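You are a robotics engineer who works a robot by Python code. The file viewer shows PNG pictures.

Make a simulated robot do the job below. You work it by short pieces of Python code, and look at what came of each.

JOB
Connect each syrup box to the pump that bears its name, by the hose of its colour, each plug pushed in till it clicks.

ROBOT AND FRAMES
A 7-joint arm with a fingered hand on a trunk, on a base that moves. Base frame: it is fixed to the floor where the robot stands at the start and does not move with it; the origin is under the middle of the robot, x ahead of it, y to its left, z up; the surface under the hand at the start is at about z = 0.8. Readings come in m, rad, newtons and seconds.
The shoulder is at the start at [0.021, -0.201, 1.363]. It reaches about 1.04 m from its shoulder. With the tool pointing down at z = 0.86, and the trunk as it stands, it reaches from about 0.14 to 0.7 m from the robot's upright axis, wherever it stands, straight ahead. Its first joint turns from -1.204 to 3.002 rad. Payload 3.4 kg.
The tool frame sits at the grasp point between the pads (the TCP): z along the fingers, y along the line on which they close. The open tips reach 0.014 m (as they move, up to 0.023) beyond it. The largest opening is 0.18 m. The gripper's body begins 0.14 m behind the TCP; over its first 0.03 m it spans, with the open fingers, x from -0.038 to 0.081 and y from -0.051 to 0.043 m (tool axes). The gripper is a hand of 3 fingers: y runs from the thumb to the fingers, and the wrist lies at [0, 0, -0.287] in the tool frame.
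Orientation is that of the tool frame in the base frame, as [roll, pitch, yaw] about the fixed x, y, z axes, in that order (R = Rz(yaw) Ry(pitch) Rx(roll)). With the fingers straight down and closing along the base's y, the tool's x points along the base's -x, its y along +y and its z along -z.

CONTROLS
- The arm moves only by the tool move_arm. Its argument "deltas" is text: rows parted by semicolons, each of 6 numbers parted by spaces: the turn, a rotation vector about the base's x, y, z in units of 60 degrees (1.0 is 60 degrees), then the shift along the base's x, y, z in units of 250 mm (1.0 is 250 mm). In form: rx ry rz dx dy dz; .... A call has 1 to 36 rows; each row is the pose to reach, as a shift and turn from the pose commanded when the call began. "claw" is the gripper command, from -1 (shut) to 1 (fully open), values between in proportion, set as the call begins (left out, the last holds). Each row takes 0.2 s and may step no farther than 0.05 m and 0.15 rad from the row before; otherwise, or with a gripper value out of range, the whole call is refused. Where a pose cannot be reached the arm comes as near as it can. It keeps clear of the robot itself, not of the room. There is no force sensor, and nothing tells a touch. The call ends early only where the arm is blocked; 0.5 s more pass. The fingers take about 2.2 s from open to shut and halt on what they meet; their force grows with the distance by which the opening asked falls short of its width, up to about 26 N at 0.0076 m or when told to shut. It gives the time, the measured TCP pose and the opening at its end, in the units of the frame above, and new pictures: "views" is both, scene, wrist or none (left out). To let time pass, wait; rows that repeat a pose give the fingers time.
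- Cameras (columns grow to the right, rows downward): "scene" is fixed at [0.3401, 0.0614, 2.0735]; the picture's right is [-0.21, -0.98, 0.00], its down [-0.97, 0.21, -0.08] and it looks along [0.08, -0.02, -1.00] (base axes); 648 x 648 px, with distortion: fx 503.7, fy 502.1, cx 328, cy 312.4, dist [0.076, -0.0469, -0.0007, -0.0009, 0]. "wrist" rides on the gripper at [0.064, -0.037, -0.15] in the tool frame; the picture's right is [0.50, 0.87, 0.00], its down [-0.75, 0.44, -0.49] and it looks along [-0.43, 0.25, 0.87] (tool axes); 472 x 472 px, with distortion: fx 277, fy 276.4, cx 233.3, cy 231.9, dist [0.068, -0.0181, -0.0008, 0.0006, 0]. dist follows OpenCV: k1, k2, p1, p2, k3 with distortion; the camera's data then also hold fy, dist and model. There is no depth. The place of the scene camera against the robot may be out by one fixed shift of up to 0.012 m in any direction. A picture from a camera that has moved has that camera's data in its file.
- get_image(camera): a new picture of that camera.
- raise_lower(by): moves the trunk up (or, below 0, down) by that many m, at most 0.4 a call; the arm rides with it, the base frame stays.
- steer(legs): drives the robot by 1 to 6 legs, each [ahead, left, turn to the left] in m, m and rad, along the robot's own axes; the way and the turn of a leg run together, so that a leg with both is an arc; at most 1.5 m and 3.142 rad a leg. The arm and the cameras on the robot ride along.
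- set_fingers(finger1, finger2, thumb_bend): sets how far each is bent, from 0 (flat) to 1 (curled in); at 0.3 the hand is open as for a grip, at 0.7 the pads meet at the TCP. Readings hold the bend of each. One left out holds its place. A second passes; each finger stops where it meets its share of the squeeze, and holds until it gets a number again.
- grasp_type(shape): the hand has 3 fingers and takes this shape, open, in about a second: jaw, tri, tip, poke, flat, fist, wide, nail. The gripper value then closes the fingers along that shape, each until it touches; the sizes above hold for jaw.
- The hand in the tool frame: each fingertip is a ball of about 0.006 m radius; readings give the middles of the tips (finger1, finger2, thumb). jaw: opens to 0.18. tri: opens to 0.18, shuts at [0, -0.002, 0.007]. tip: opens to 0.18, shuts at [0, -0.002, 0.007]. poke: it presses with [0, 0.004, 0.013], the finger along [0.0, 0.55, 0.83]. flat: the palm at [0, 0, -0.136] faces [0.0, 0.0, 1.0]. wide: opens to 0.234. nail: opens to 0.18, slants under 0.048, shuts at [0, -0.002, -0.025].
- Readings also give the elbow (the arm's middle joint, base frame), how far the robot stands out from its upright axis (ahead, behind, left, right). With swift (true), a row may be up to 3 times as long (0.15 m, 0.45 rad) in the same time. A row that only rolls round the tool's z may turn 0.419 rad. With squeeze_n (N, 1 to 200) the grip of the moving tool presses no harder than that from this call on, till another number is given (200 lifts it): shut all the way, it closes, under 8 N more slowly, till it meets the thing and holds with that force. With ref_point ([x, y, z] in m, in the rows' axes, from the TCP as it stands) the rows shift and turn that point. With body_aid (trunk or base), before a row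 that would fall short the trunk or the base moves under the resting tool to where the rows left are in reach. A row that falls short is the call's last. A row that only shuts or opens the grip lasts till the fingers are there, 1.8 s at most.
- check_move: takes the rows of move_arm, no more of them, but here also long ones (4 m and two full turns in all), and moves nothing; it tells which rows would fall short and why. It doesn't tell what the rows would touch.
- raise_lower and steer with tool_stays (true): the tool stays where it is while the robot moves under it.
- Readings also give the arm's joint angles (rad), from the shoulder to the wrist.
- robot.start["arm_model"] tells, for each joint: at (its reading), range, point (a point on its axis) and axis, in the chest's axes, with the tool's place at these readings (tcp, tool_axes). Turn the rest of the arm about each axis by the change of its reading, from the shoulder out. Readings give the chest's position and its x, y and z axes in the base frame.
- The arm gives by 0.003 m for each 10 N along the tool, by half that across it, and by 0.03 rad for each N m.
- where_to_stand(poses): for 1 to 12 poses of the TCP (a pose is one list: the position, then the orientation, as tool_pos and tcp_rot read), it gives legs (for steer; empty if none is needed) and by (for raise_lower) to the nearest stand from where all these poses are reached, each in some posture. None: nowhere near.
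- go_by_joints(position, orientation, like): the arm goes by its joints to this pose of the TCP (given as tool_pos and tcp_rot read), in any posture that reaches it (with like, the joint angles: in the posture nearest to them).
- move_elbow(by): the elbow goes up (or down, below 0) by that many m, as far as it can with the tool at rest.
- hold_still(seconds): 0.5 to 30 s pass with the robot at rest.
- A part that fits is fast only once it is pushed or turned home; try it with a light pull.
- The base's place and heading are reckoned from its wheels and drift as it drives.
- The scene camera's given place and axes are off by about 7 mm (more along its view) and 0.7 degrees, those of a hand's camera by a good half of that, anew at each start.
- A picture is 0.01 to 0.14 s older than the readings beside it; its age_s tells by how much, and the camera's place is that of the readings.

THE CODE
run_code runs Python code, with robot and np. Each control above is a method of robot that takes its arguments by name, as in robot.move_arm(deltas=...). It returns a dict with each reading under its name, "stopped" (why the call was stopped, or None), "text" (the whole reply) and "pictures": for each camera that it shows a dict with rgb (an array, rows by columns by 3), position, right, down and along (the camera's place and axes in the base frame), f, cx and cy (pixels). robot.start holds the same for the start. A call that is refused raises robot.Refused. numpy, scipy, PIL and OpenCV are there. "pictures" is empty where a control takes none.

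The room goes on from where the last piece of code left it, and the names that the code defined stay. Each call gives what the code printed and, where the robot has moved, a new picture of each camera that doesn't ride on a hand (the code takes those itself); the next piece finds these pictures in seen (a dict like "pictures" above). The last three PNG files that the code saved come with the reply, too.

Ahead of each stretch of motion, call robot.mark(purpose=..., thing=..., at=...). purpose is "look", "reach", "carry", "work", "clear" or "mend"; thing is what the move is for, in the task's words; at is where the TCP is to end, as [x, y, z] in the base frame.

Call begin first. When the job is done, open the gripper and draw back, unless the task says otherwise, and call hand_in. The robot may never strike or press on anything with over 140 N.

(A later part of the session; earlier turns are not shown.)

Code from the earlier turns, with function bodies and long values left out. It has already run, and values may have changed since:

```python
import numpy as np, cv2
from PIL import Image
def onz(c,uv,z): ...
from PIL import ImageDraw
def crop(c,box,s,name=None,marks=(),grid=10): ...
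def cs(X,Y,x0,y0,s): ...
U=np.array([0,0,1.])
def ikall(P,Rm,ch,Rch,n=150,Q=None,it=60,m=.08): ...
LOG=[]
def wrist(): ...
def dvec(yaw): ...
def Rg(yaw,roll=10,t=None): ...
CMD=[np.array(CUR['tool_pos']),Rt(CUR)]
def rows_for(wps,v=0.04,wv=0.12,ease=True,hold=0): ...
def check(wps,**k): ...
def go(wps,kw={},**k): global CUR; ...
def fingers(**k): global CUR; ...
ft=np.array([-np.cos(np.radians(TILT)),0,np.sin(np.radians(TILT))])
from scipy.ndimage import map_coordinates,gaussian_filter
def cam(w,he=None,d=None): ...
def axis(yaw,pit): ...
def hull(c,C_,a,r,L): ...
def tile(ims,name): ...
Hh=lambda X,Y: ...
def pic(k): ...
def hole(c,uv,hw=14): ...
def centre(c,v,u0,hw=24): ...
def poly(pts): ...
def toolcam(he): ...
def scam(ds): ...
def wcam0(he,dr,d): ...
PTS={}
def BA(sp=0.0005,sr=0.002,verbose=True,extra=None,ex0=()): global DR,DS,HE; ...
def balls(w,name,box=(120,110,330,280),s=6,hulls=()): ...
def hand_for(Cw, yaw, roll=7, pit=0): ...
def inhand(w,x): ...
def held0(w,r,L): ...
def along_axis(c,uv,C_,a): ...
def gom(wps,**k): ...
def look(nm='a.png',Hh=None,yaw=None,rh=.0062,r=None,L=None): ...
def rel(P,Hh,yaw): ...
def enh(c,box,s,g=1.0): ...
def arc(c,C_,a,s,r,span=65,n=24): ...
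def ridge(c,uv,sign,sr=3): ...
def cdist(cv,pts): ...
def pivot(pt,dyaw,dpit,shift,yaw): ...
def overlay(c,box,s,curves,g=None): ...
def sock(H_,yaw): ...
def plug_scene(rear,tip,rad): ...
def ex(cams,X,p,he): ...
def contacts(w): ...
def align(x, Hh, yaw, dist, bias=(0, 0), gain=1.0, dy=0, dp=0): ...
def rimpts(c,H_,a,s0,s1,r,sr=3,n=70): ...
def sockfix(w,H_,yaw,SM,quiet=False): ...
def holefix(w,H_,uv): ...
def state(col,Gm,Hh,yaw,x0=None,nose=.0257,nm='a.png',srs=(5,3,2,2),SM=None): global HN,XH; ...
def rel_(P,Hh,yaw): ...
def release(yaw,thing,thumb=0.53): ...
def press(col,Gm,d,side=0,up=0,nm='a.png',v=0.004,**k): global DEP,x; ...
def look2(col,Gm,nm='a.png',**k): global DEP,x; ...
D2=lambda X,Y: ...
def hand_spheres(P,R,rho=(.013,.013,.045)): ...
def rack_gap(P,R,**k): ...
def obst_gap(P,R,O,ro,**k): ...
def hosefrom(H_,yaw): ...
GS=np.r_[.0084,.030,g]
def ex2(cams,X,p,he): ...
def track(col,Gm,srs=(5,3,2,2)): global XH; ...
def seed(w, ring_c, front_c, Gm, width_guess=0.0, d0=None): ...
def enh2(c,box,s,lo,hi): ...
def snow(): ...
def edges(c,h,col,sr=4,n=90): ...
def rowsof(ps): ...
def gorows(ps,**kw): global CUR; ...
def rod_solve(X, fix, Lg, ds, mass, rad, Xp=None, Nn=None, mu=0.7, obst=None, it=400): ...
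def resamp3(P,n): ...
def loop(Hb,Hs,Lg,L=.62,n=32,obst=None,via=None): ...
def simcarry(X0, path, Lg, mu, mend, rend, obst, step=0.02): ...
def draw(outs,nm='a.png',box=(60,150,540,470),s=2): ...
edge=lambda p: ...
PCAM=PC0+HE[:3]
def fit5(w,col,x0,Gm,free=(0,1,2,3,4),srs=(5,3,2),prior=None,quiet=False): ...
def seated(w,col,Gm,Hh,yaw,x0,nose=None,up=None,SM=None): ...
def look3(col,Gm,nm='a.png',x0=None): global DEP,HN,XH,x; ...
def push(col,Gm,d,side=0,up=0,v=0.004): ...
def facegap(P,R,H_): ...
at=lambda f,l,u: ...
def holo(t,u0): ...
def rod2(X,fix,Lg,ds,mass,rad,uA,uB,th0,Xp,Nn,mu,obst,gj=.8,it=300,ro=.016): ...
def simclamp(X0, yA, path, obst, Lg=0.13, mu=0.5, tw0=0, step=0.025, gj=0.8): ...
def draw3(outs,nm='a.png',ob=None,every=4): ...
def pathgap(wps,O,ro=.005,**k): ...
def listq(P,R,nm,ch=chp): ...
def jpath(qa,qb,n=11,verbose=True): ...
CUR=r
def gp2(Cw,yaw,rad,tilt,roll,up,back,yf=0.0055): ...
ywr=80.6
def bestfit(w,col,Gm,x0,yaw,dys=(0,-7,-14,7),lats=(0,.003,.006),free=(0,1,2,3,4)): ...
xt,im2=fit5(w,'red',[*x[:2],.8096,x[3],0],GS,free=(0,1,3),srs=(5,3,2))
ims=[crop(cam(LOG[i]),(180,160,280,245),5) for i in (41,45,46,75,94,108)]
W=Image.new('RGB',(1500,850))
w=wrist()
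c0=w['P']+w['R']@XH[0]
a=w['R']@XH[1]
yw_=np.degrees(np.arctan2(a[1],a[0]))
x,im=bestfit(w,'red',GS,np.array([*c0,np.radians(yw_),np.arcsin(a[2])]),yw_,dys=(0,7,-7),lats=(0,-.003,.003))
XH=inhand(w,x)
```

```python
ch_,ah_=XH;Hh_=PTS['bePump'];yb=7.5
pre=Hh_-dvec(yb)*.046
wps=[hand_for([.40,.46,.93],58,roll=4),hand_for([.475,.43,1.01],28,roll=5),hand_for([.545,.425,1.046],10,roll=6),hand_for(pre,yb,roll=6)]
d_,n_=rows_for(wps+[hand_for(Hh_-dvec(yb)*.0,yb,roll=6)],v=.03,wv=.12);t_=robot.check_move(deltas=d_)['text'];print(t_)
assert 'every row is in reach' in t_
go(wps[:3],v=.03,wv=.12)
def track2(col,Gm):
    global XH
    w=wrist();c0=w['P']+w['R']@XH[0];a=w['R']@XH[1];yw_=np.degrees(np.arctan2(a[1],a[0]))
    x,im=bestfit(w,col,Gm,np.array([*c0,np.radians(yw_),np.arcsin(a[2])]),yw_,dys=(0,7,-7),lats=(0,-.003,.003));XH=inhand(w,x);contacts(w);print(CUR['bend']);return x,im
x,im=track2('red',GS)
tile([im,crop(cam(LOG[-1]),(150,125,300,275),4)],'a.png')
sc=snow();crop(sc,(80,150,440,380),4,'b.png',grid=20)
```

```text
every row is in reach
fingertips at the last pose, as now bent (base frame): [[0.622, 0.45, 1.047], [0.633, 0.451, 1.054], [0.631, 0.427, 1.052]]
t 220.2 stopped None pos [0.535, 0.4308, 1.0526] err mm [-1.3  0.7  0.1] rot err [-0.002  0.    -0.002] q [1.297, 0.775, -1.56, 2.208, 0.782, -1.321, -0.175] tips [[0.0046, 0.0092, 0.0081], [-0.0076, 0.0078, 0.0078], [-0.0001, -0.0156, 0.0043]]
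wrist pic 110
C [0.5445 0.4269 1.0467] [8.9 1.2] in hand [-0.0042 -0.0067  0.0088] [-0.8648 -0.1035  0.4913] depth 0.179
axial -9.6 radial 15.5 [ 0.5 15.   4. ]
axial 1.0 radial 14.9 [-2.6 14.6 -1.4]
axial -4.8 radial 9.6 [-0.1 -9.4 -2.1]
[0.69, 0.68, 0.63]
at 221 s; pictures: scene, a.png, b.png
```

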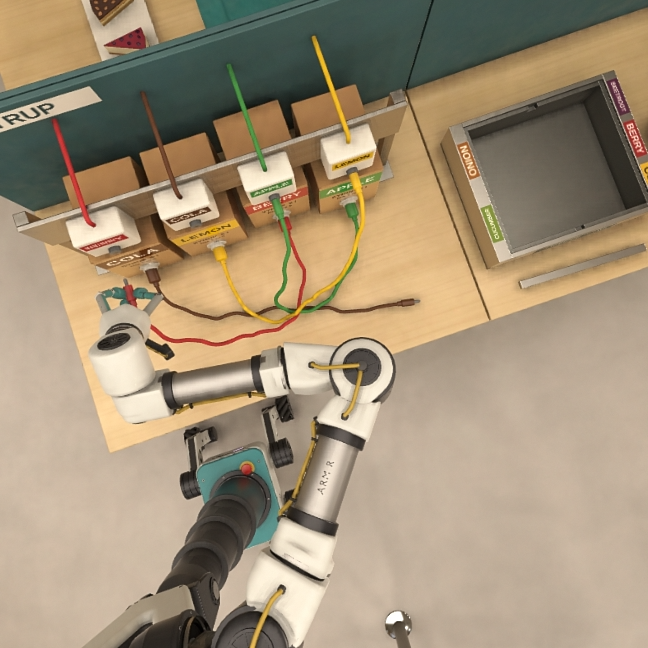

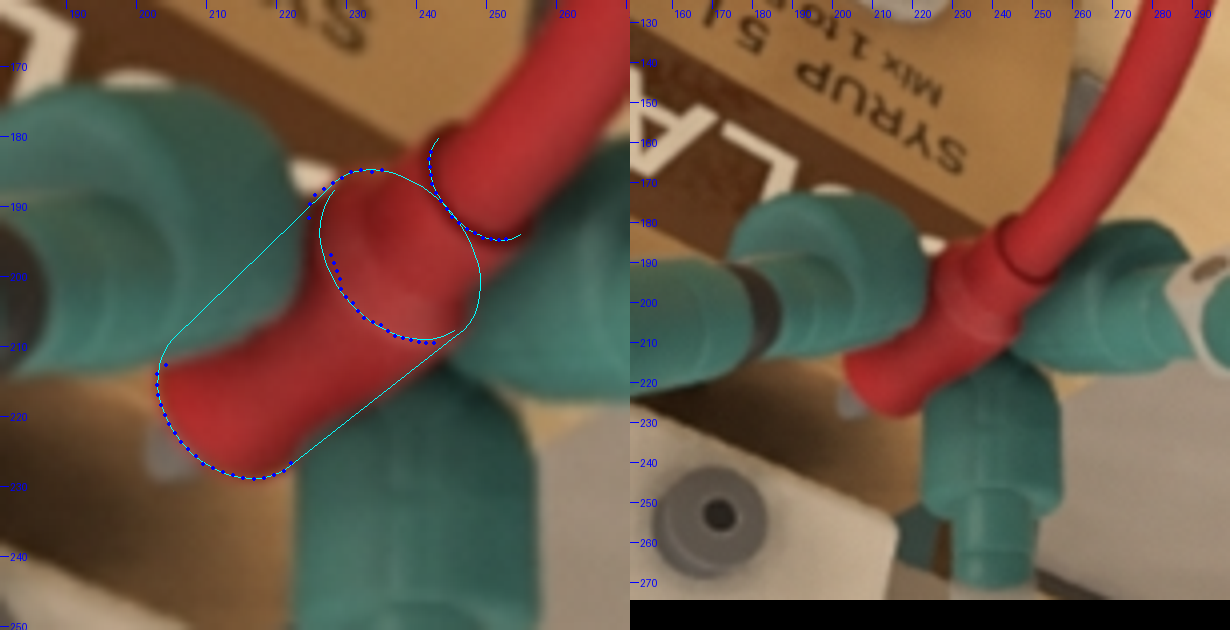

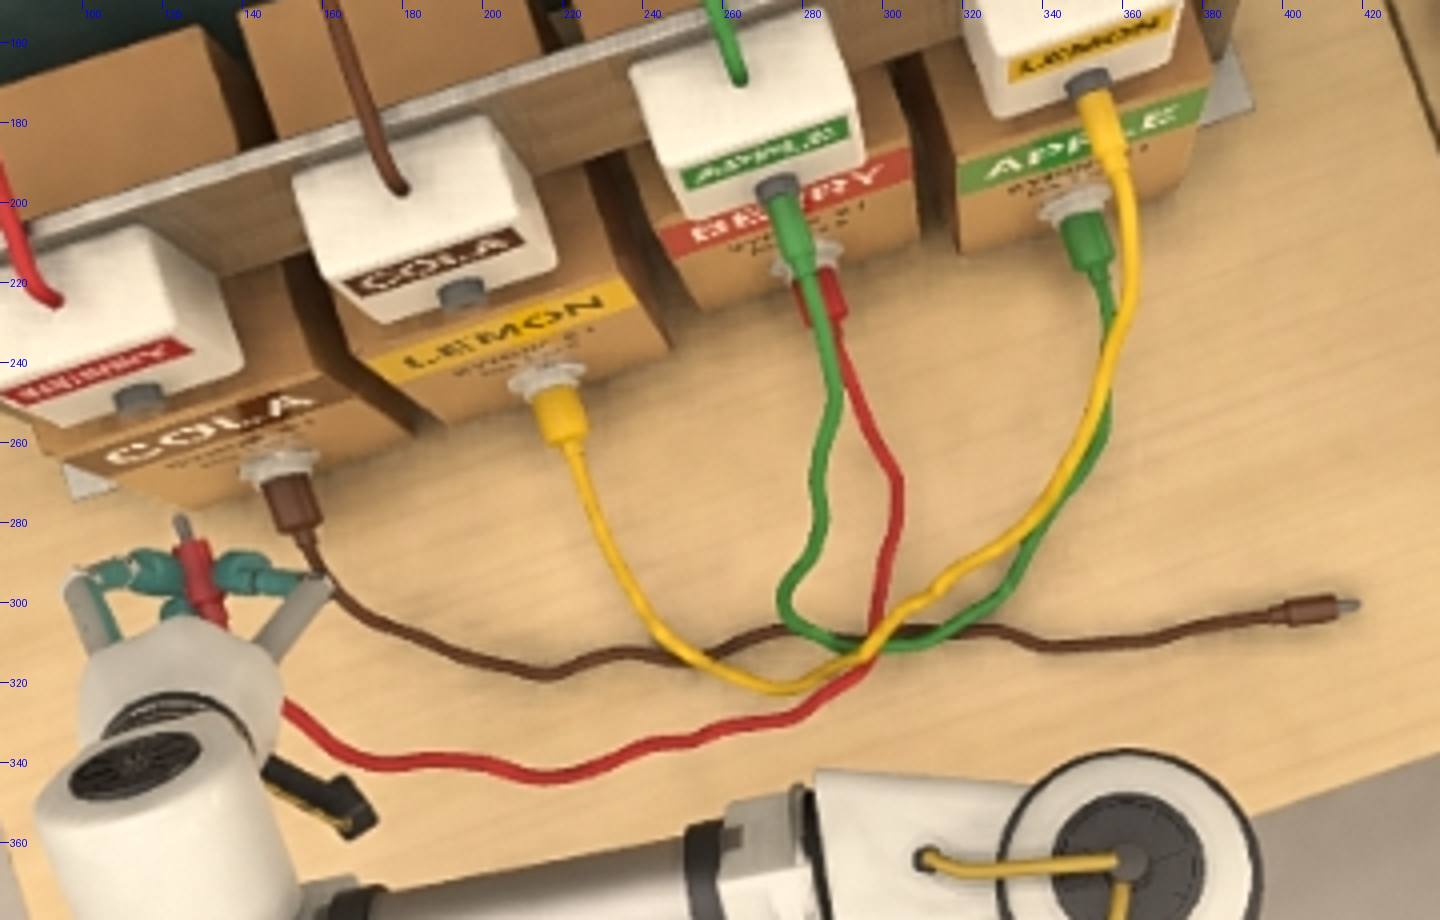

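```python
SC110=sc
ch_,ah_=XH
im=crop(sc,(105,268,155,313),18);d=ImageDraw.Draw(im)
T=lambda uv:[((q[0]-104.5)*18,(q[1]-267.5)*18) for q in uv]
a=axis(x[3],x[4]);h=hull(sc,x[:3],a,.0084,.030);d.line(T(np.r_[h,h[:1]]),fill=(0,255,255));h=hull(sc,x[:3]+a*.022,a,.0035,.014);d.line(T(np.r_[h,h[:1]]),fill=(0,255,255));im.save('b.png')
go([hand_for(pre,yb,roll=6)],v=.02)
D0=None
x=state('red',GS,Hh_,yb,nose=.026);print(np.linalg.norm(XH[0]-PCAM));contacts(LOG[-1])
sc=snow()
im=crop(sc,(95,240,145,285),18);d=ImageDraw.Draw(im)
T=lambda uv:[((q[0]-94.5)*18,(q[1]-239.5)*18) for q in uv]
a=axis(x[3],x[4]);h=hull(sc,x[:3],a,.0084,.030);d.line(T(np.r_[h,h[:1]]),fill=(0,255,255));h=hull(sc,x[:3]+a*.022,a,.0035,.014);d.line(T(np.r_[h,h[:1]]),fill=(0,255,255))
h=hull(sc,HN+dvec(yb)*.0057,dvec(yb),.0118,.0094);d.line(T(np.r_[h,h[:1]]),fill=(0,255,0));im.save('c.png')
```

```text
t 222.0 stopped None pos [0.5787, 0.4373, 1.0581] err mm [0.1 1.1 1.2] rot err [0.004 0.003 0.002] q [1.326, 0.716, -1.531, 2.061, 0.869, -1.299, -0.243] tips [[0.0056, 0.0068, 0.0079], [-0.007, 0.0062, 0.0065], [0.0002, -0.0171, 0.0034]]
wrist pic 111
C [0.5885 0.4332 1.0514] yaw,pitch [8.7 1. ] n 31 18 16 rms 0.35 in hand [-0.0044 -0.0069  0.0095] [-0.8751 -0.0826  0.4768]
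socket shift [-0.   0.8  0.6] n 65 rms 0.36
  centre [-45.2   0.2   0. ] nose [-19.2   0.8   0.5] dyaw,pitch 1.2 1.0 lag [-0.2 -1.1 -1.2]
0.17966575744737906
axial -10.6 radial 13.3 [ 0.7 12.9  3.5]
axial -0.2 radial 13.7 [-2.8 13.1 -2.9]
axial -6.1 radial 11.2 [ -0.7 -10.7  -3.2]
at 222 s; pictures: scene, b.png, a.png, c.png
```

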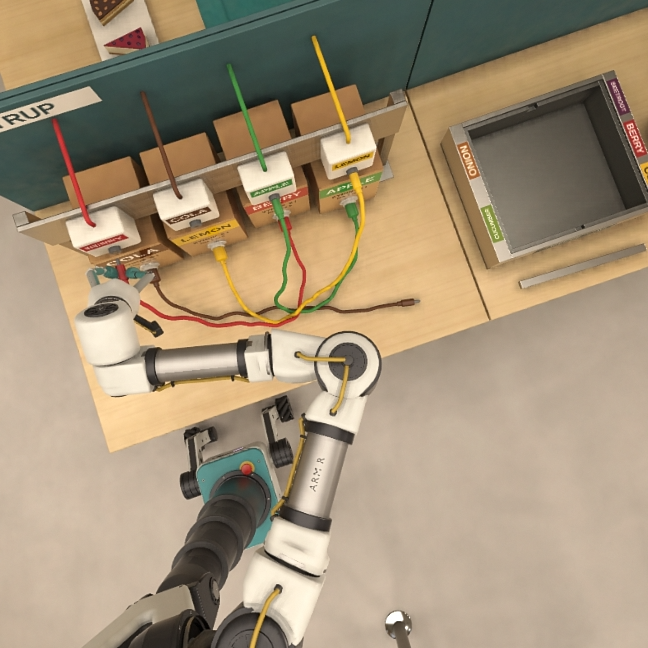

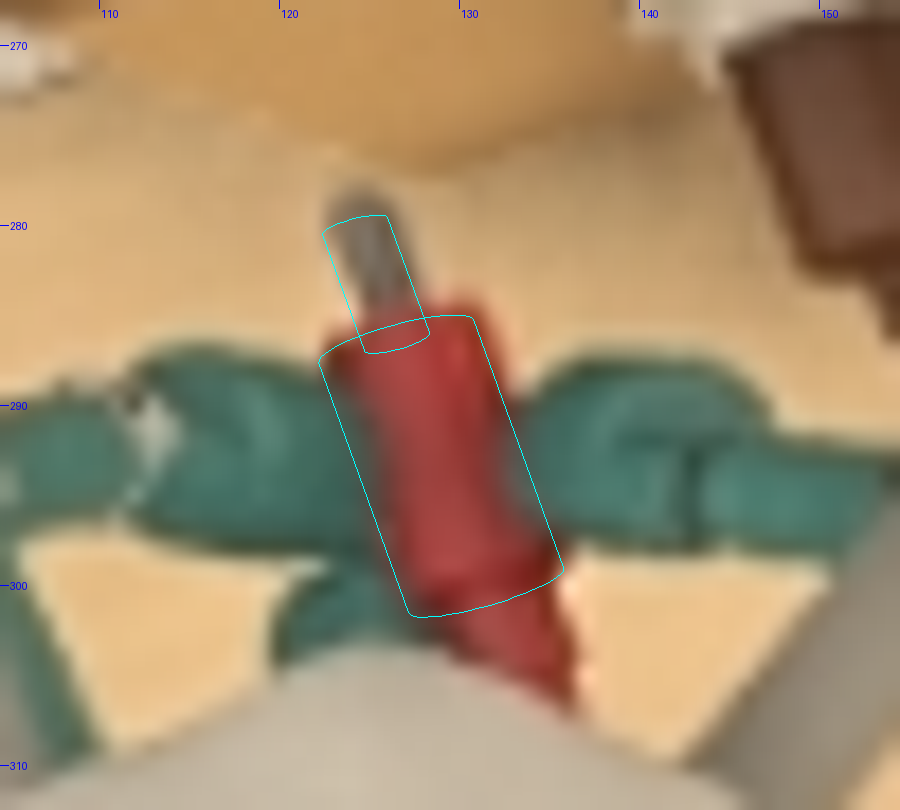

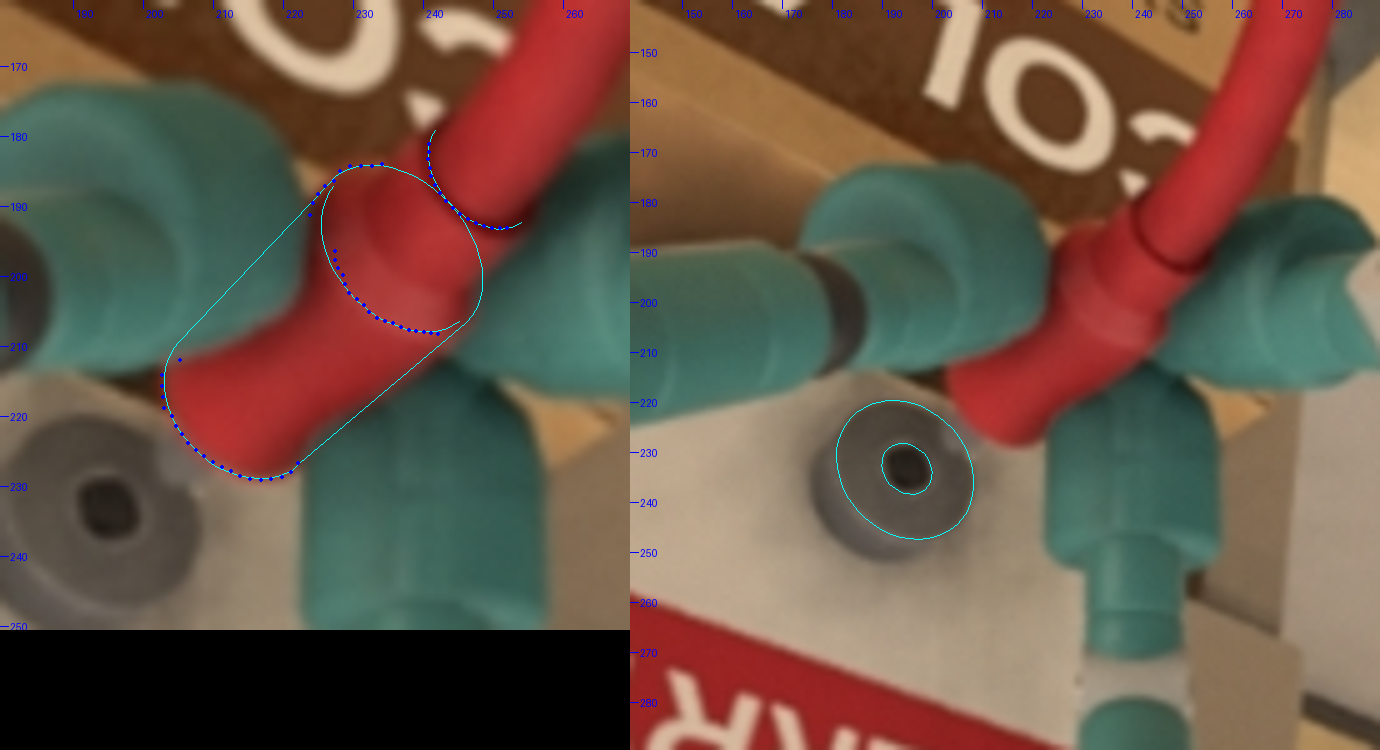

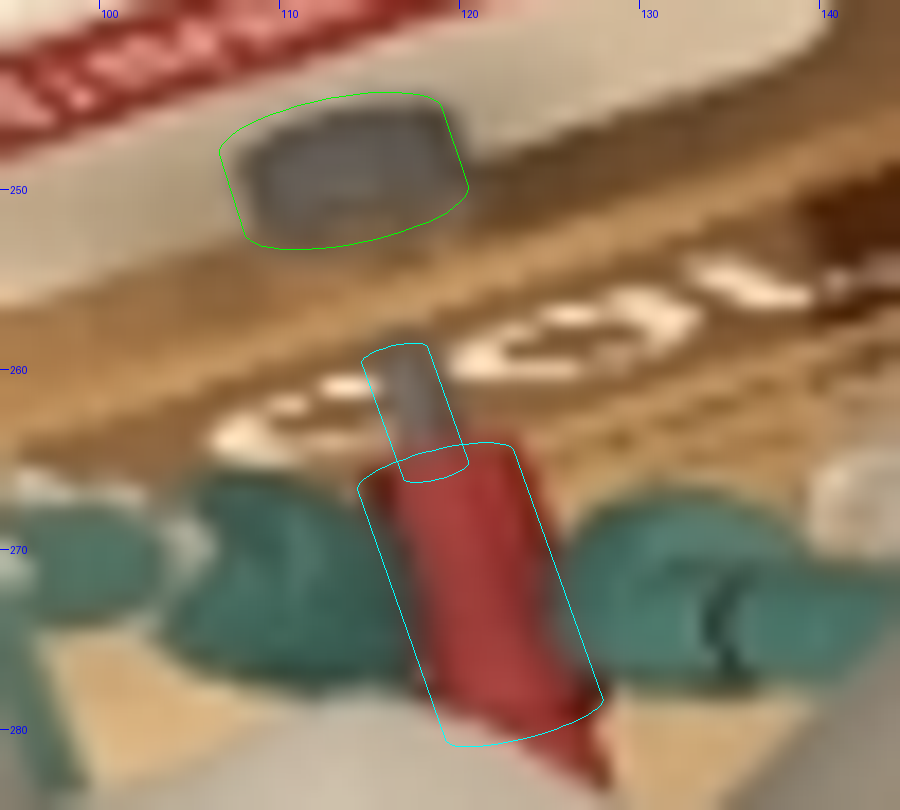

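```python
robot.mark(purpose='work',thing='red hose plug into BERRY pump',at=[float(v) for v in np.array(CUR['tool_pos'])+dvec(yb)*.03])
w1=align(x,HN,yb,0.038,bias=(-.0009,0.0023),dp=-0.8,dy=-0.3);w2=(w1[0]+dvec(yb)*.012,w1[1])
go([w1,w2],v=0.005,ease=True)
look3('red',GS)
```

```text
t 223.4 stopped None pos [0.5955, 0.4383, 1.0596] err mm [-2.6  0.4  0.1] rot err [ 0.001  0.002 -0.001] q [1.344, 0.677, -1.515, 1.979, 0.927, -1.307, -0.267] tips [[0.0056, 0.0068, 0.0079], [-0.007, 0.0062, 0.0065], [0.0002, -0.0171, 0.0034]]
wrist pic 112
SEATED [-25.4  -0.1  -0.2] dyaw,pit -0.5 2.2 | free [-27.9  -1.    1.7] -0.0 1.2 | lag [ 2.5 -0.8 -0.1] bend [0.69, 0.69, 0.63]
axial -13.5 radial 12.2 [-0.7 12.1  0.8]
axial -2.8 radial 13.9 [-3.6 12.4 -5.3]
axial -8.8 radial 12.9 [ -1.8 -11.4  -5.8]
at 224 s; pictures: scene, a.png
```

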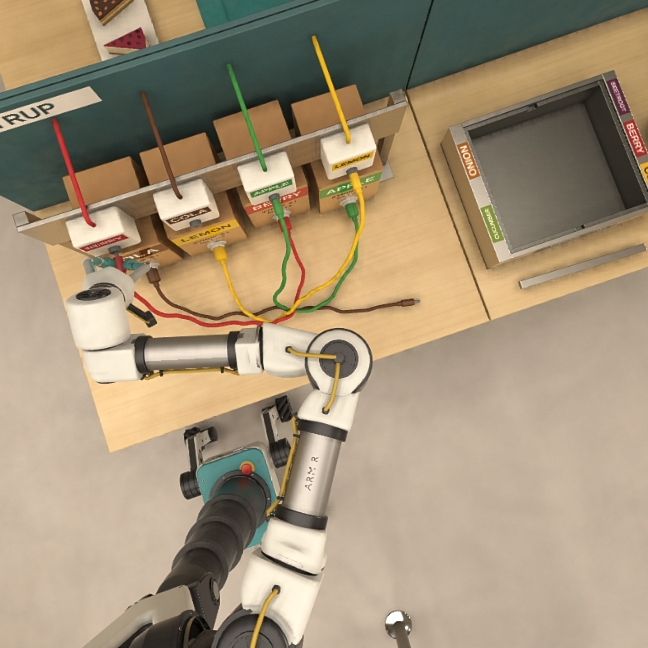

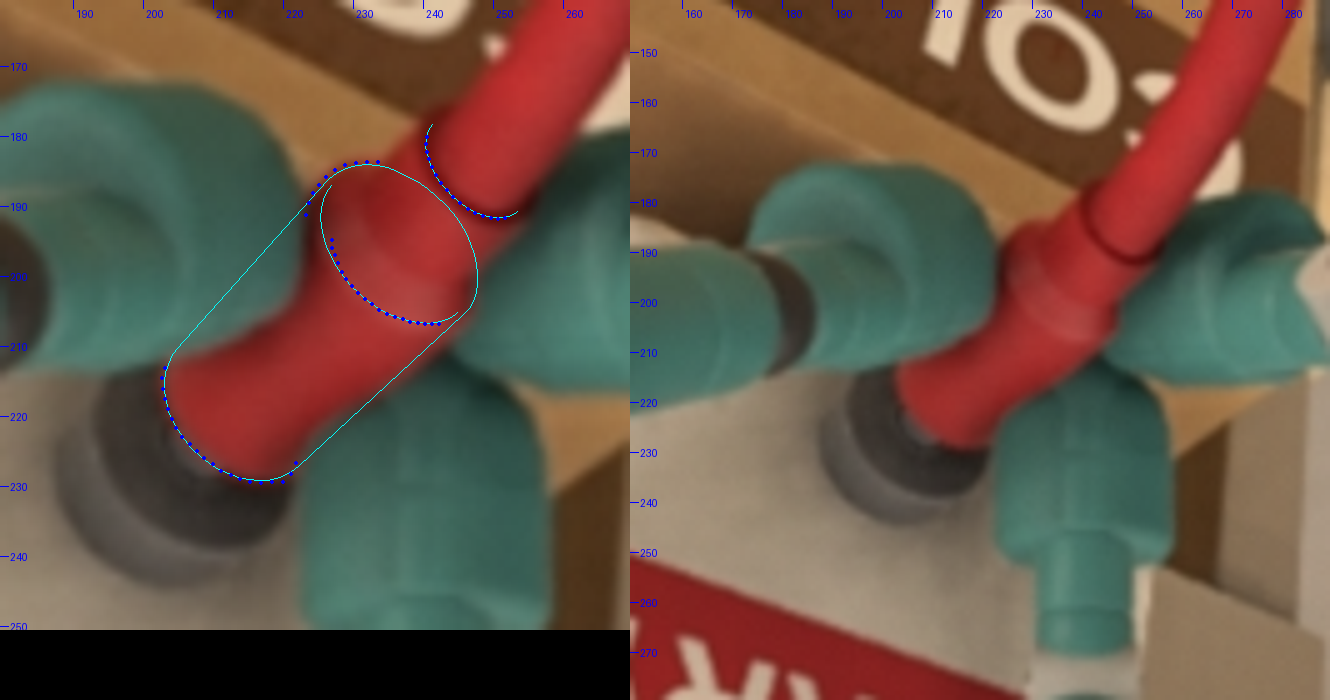

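```python
ns=x[:3]+axis(x[3],x[4])*.026
w1=pivot(ns,0,-1.5,[1.5,0,0],yb);w2=(w1[0]+dvec(yb)*.006,w1[1])
go([w1,w2],v=0.003,wv=0.03,ease=False,hold=1)
look3('red',GS)
```

```text
t 224.4 stopped None pos [0.601, 0.4391, 1.0609] err mm [-4.7  0.2  0.5] rot err [-0. -0.  0.] q [1.358, 0.661, -1.508, 1.941, 0.976, -1.312, -0.298] tips [[0.0056, 0.0068, 0.0079], [-0.0056, 0.006, 0.0066], [0.0002, -0.0171, 0.0034]]
wrist pic 113
SEATED [-20.6  -0.6   0.8] dyaw,pit 0.7 0.0 | free [-22.7  -1.4   2.4] 0.9 -0.9 | lag [ 4.6 -0.8 -0.5] bend [0.69, 0.69, 0.63]
axial -12.5 radial 12.4 [-0.4 12.4  0.9]
axial -3.0 radial 13.4 [-3.1 12.2 -4.6]
axial -8.2 radial 12.7 [ -2.  -11.2  -5.5]
at 224 s; pictures: scene, a.png
```

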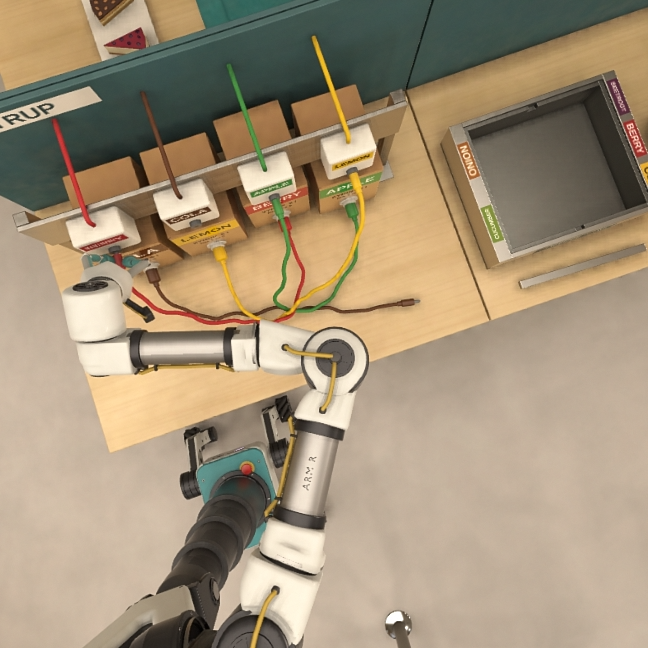

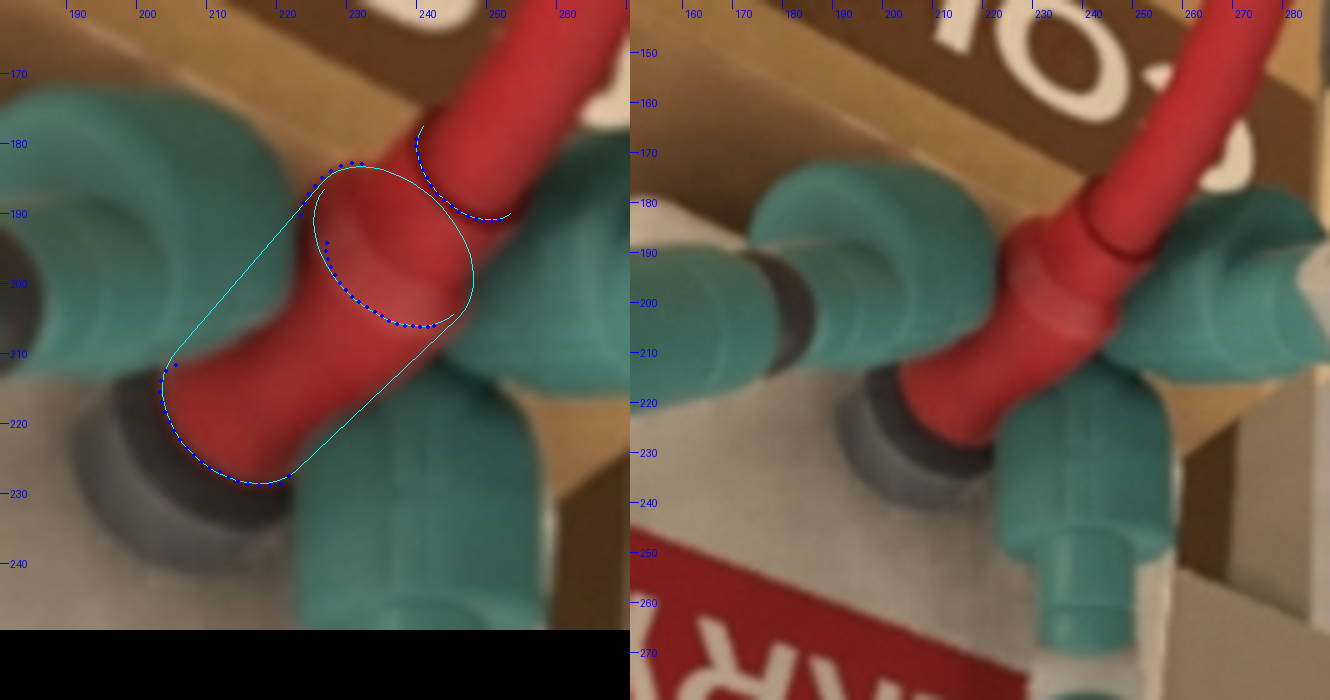

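```python
push('red',GS,0.0075,side=0.0003,up=0.0,v=0.004)
```

```text
t 225.4 stopped None pos [0.6079, 0.44, 1.0614] err mm [-5.2 -0.2  1. ] rot err [-0.001  0.004 -0.004] q [1.382, 0.649, -1.527, 1.915, 0.995, -1.3, -0.302] tips [[0.0065, 0.0056, 0.0084], [-0.0048, 0.0053, 0.0072], [0.0005, -0.0183, 0.0045]]
wrist pic 114
SEATED [-13.5  -0.1   0.1] dyaw,pit -0.4 1.6 | free [-16.3  -1.1   2.4] 0.1 0.4 | lag [ 5.2 -0.5 -1. ] bend [0.69, 0.7, 0.63]
axial -14.0 radial 11.5 [-0.7 11.4  0.5]
axial -4.3 radial 13.1 [-3.1 11.8 -4.8]
axial -8.5 radial 13.5 [ -1.7 -12.1  -5.7]
at 225 s; pictures: scene, a.png
```

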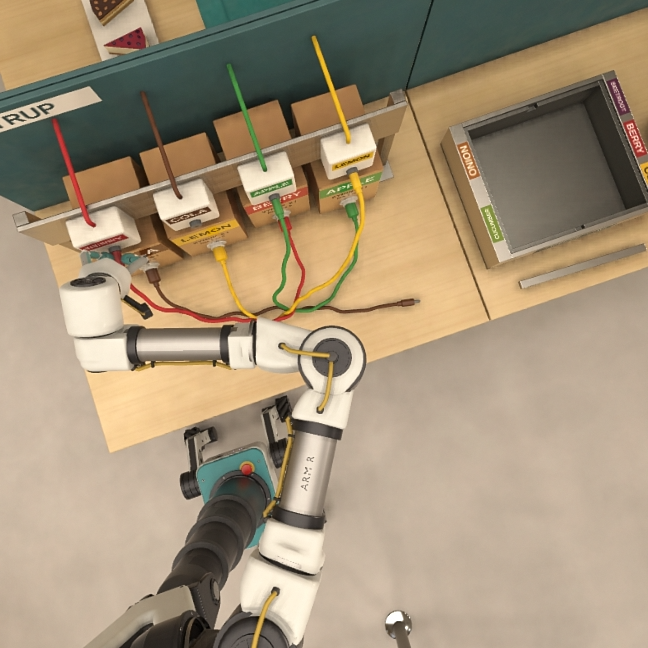

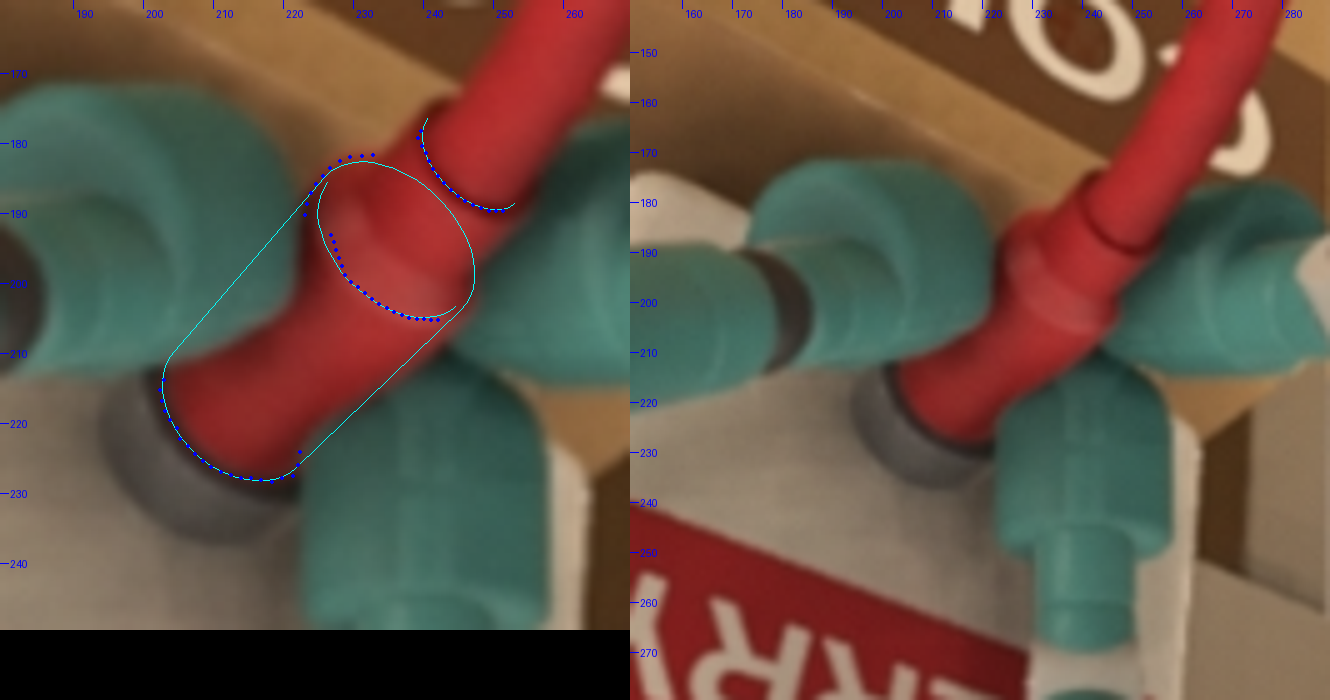

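```python
p0=CMD[0].copy();R_=CMD[1]
p1=p0+dvec(yb)*.002
p2=p1-dvec(yb)*.0115
gorows([(p1,R_),(p1,R_),(p1,R_),((p1+p2)/2,R_),(p2,R_)])
look3('red',GS)
sc=snow();crop(sc,(80,150,440,380),4,'b.png',grid=20);crop(sc,(375,285,435,320),18,'c.png')
```

```text
t 226.8 stopped None pos [0.6066, 0.4402, 1.0607] err mm [2.9 1.3 0.3] bend [0.69, 0.69, 0.63] tips [[0.0058, 0.006, 0.008], [-0.0071, 0.0052, 0.0081], [0.0005, -0.0183, 0.0045]]
wrist pic 115
SEATED [-13.1  -0.1   0.1] dyaw,pit -0.5 1.5 | free [-15.6  -1.    2.1] -0.1 0.5 | lag [-3.1 -0.9 -0.3] bend [0.69, 0.69, 0.63]
axial -15.0 radial 11.8 [-0.8 11.8  0.5]
axial -3.2 radial 13.0 [-3.1 11.9 -4.3]
axial -9.8 radial 13.2 [ -1.4 -12.1  -5.2]
at 227 s; pictures: scene, a.png, b.png, c.png
```

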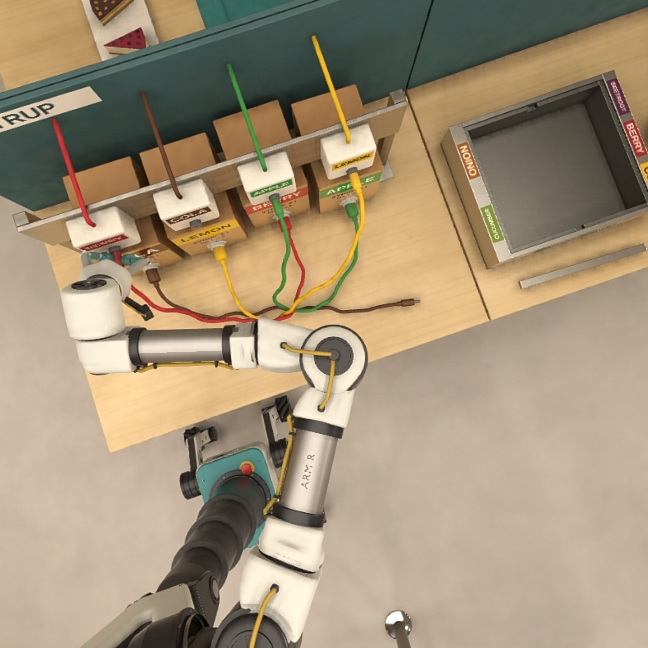

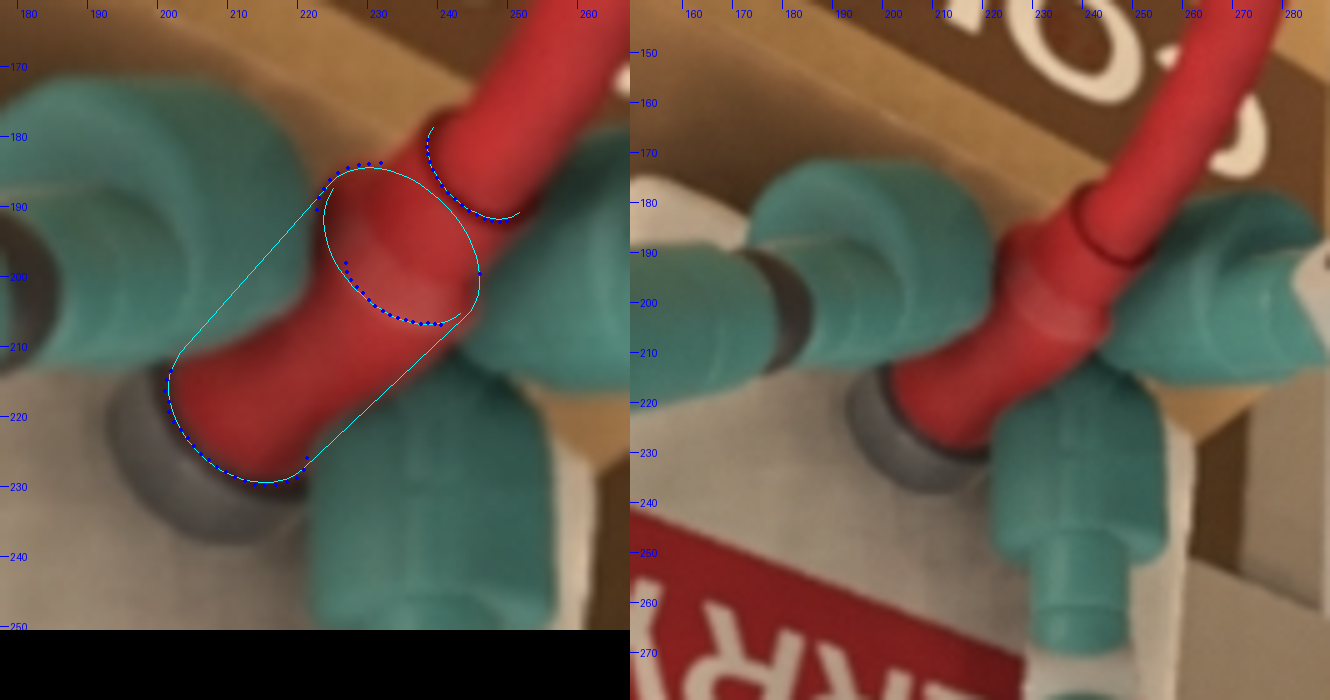

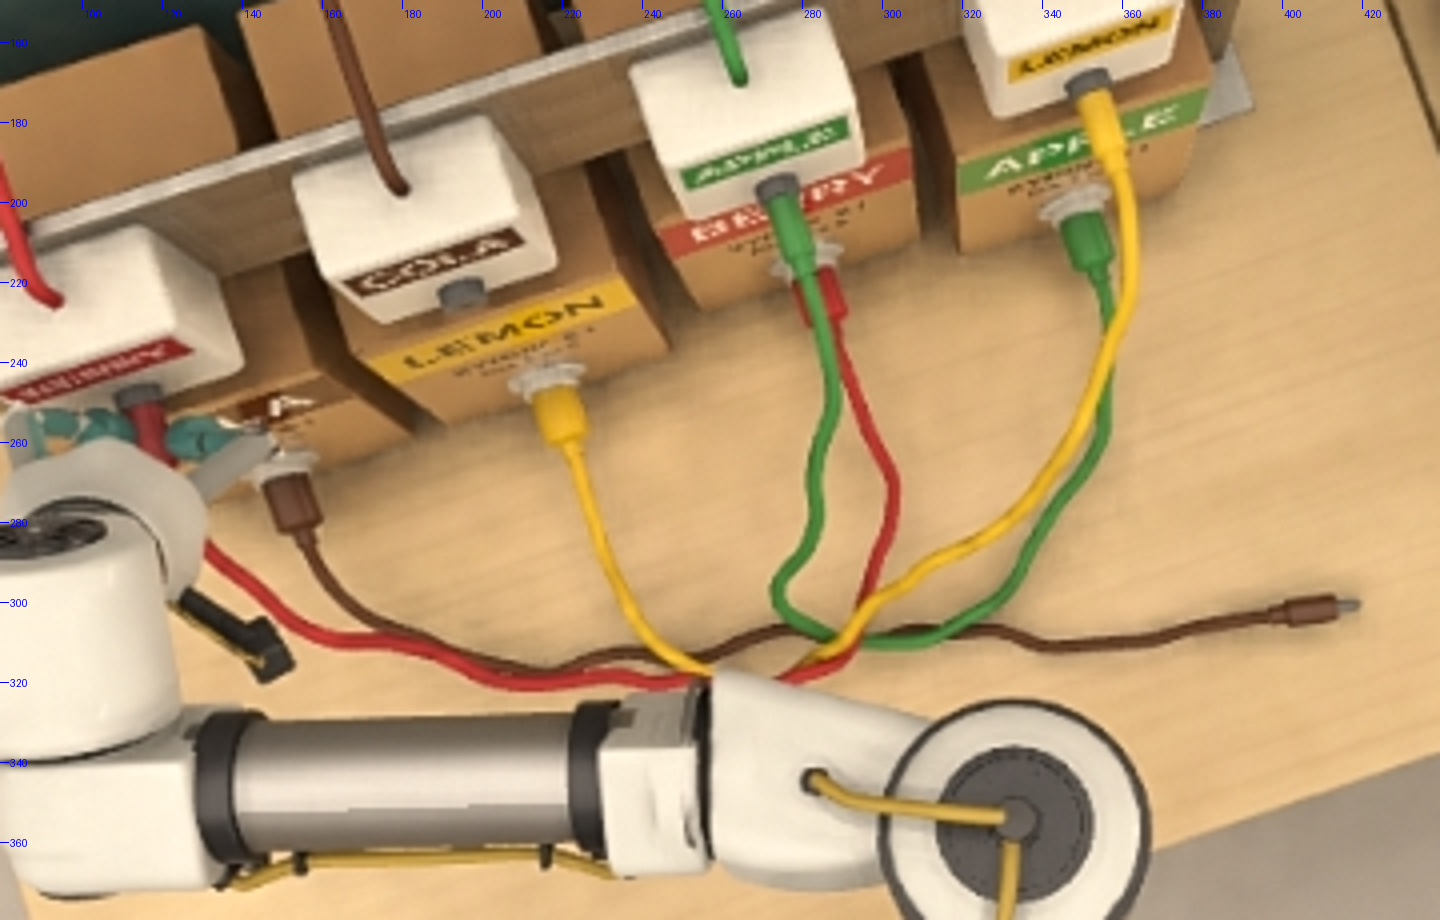

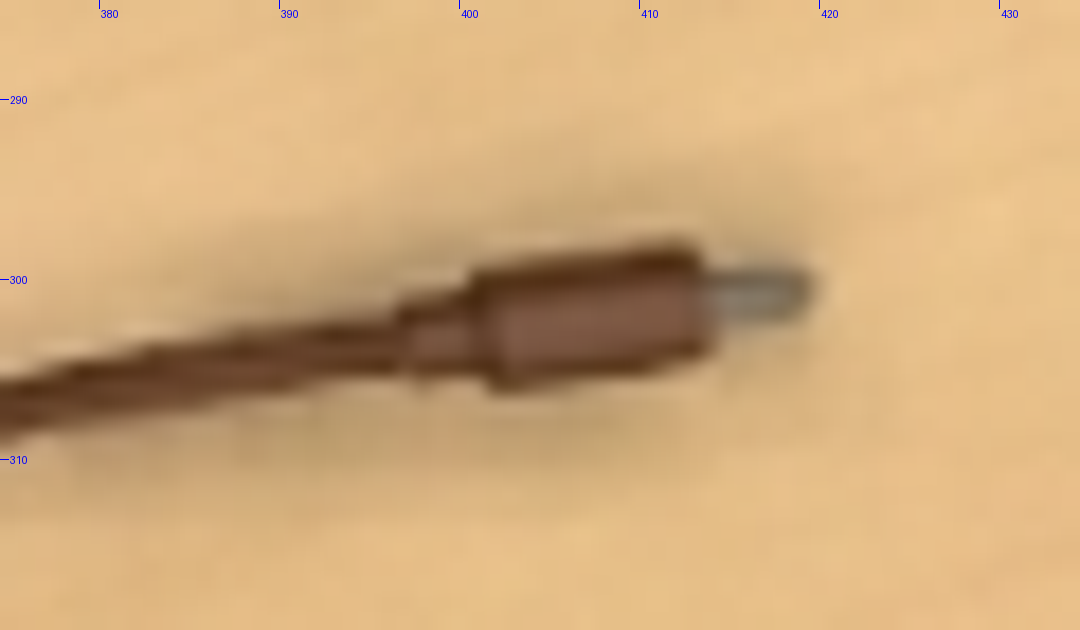

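```python
a_,b_,ywn=plug_scene(cs(405,343,375,285,18),cs(815,290,375,285,18),.0084);Cn=b_-dvec(ywn)*.0305;print('brown',ywn,Cn)
mk=lambda L:resamp3(np.array([onz(sc,p_[:2],p_[2]) for p_ in L]),90)
YL=mk([(356,183,1.05),(361,205,1.048),(361,225,1.035),(352,250,1.01),(340,272,.98),(325,285,.96),(300,298,.93),(285,314,.905),(265,321,.89),(242,310,.87),(230,288,.855),(222,260,.849)])
GL=mk([(354,216,.849),(355,240,.84),(355,260,.825),(340,282,.812),(328,300,.812),(312,309,.82),(290,309,.85),(274,299,.90),(283,280,.96),(283,262,1.0),(287,245,1.03),(281,220,1.05)])
RL=mk([(286,232,.849),(303,270,.86),(296,298,.875),(290,314,.89),(272,320,.905),(235,320,.93),(205,320,.955),(180,310,.985),(158,307,1.01),(132,286,1.04),(120,262,1.05)])
print([np.linalg.norm(np.diff(q,axis=0),axis=1).sum().round(3) for q in(YL,GL,RL)])
OBS=np.r_[YL,GL,RL]
Pg,Rgr=gp2(Cn,ywn,.0084,27,3,.006,.0105,yf=.0048);print(Pg,obst_gap(Pg,Rgr,OBS,.005),obst_gap(Pg+U*.04,Rgr,OBS,.005))
P0,R0=CMD
ret=[(P0+dvec(97.5)*0.004-dvec(7.5)*0.005+U*0.004,R0),(P0+dvec(97.5)*0.005-dvec(7.5)*0.035+U*0.045,R0)]
app=ret+[(np.array([.54,.27,1.125]),Rg(-5,4)),(np.array([.53,.0,1.125]),Rg(-35,3)),(np.array([.465,-.185,1.0]),Rg(-80,3)),(Pg+U*.04,Rgr)]
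print(pathgap(app,OBS,v=.045,wv=.14));check(app+[(Pg,Rgr)],v=.045,wv=.14)
```

```text
brown -94.10974821907102 [ 0.4315 -0.1669  0.8096]
[np.float64(0.631), np.float64(0.623), np.float64(0.644)]
[ 0.4418 -0.1571  0.8156] 0.0427 0.053
[17, 47, 52, 64, 89, 118, 135, 113, 98, 95, 90, 94, 104, 100, 87, 80, 85, 94, 96, 90, 84, 84, 80, 62, 53]
26 rows: every row is in reach
fingertips at the last pose, as now bent (base frame): [[0.448, -0.156, 0.806], [0.446, -0.167, 0.812], [0.424, -0.158, 0.811]]
at 227 s; pictures: scene
```

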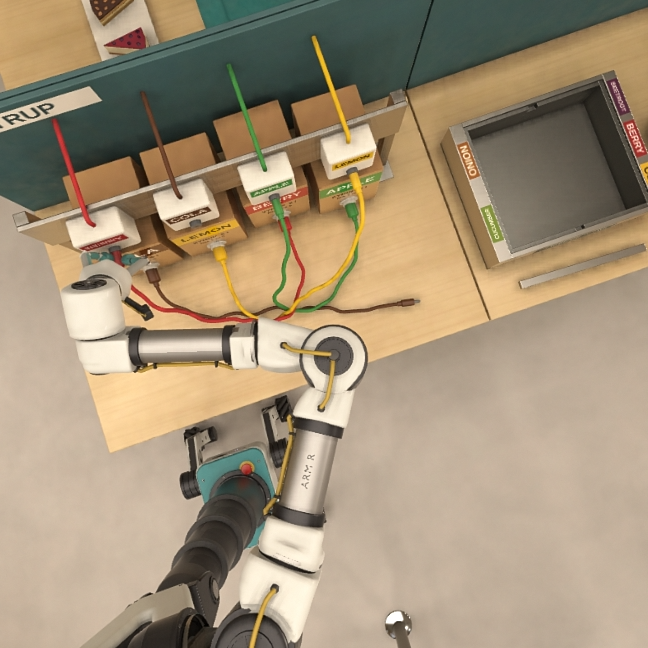

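```python
def checkL(wps):
    return robot.check_move(deltas=rowsof(wps))['text'].split('\n')[0]
chp=np.array(CUR['chest position']);Rch=np.array(CUR['chest axes']).T
def qtrace(wps,q):
    out=[]
    for P,R in wps:
        Q,E=ikall(P,R,chp,Rch,n=500,m=.02);m=(Q[:,5]<0)&(Q[:,2]<-.8)&(Q[:,0]>0.3)
        if not m.any(): out.append('none');continue
        Q=Q[m];j=np.abs(Q[:,0]-1.15).argmin();out.append(Q[j,:4].round(2).tolist())
    return out
probe=(np.array([0.62,0.40,0.86]),Rg(15,7))
ch_,ah_=np.array([-.0044,-.0069,.0095]),ft.copy()
endp=[hand_for([.57,.255,1.06],7.5,roll=6),hand_for(PTS['coPump']-dvec(7.5)*.01,7.5,roll=6)]
cands={'a':[([.42,-.16,.85],-94),([.345,-.10,.865],-88),([.33,.02,.89],-80),([.38,.13,.98],-65),([.46,.20,1.07],-35),([.53,.245,1.085],-5)],
'b':[([.42,-.16,.85],-94),([.36,-.08,.87],-88),([.36,.06,.90],-80),([.40,.18,1.0],-65),([.48,.235,1.08],-30),([.54,.25,1.08],-3)],
'c':[([.42,-.16,.85],-94),([.35,-.08,.86],-80),([.35,.08,.87],-70),([.37,.22,.93],-60),([.43,.27,1.04],-40),([.52,.26,1.085],-8)]}
print(qtrace(app[2:]+[(Pg,Rgr)],None))
print('approach+probe',checkL(app+[(Pg,Rgr),probe]))
for k,cd in cands.items():
    wp=[hand_for(c_,y_,roll=4) for c_,y_ in cd]
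    print(k,qtrace(wp,None));print('  gaps',[obst_gap(*q,OBS,.005) for q in wp])
    print('  ',checkL(app+[(Pg,Rgr)]+wp+endp+[probe]))
```

```text
[[1.2, 1.01, -1.18, 2.28], [1.1, 1.44, -1.1, 2.16], [1.15, 1.52, -1.5, 1.87], [1.11, 1.32, -1.78, 1.71], [1.11, 1.26, -1.87, 1.63]]
approach+probe every row is in reach
a [[1.19, 1.36, -1.9, 1.78], [1.15, 1.49, -1.94, 2.13], [1.18, 1.37, -1.98, 2.37], [1.16, 1.18, -1.66, 2.49], [1.12, 1.09, -1.29, 2.48], [1.14, 1.09, -1.23, 2.33]]
  gaps [np.float64(0.0641), np.float64(0.1198), np.float64(0.1001), np.float64(0.0808), np.float64(0.121), np.float64(0.1142)]
   every row is in reach
b [[1.14, 1.36, -1.83, 1.78], [1.2, 1.45, -1.96, 2.13], [1.13, 1.25, -1.83, 2.34], [1.16, 1.02, -1.55, 2.45], [1.15, 1.0, -1.28, 2.43], [1.13, 1.08, -1.22, 2.3]]
  gaps [np.float64(0.0641), np.float64(0.0988), np.float64(0.0669), np.float64(0.0776), np.float64(0.1128), np.float64(0.1085)]
   every row is in reach
c [[1.13, 1.36, -1.82, 1.78], [1.11, 1.49, -1.94, 2.16], [1.16, 1.22, -2.02, 2.35], [1.17, 0.92, -1.83, 2.43], [1.15, 0.87, -1.44, 2.47], [1.15, 1.05, -1.25, 2.36]]
  gaps [np.float64(0.0641), np.float64(0.1208), np.float64(0.0789), np.float64(0.0557), np.float64(0.0821), np.float64(0.1046)]
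   every row is in reach
at 227 s; pictures: scene
```

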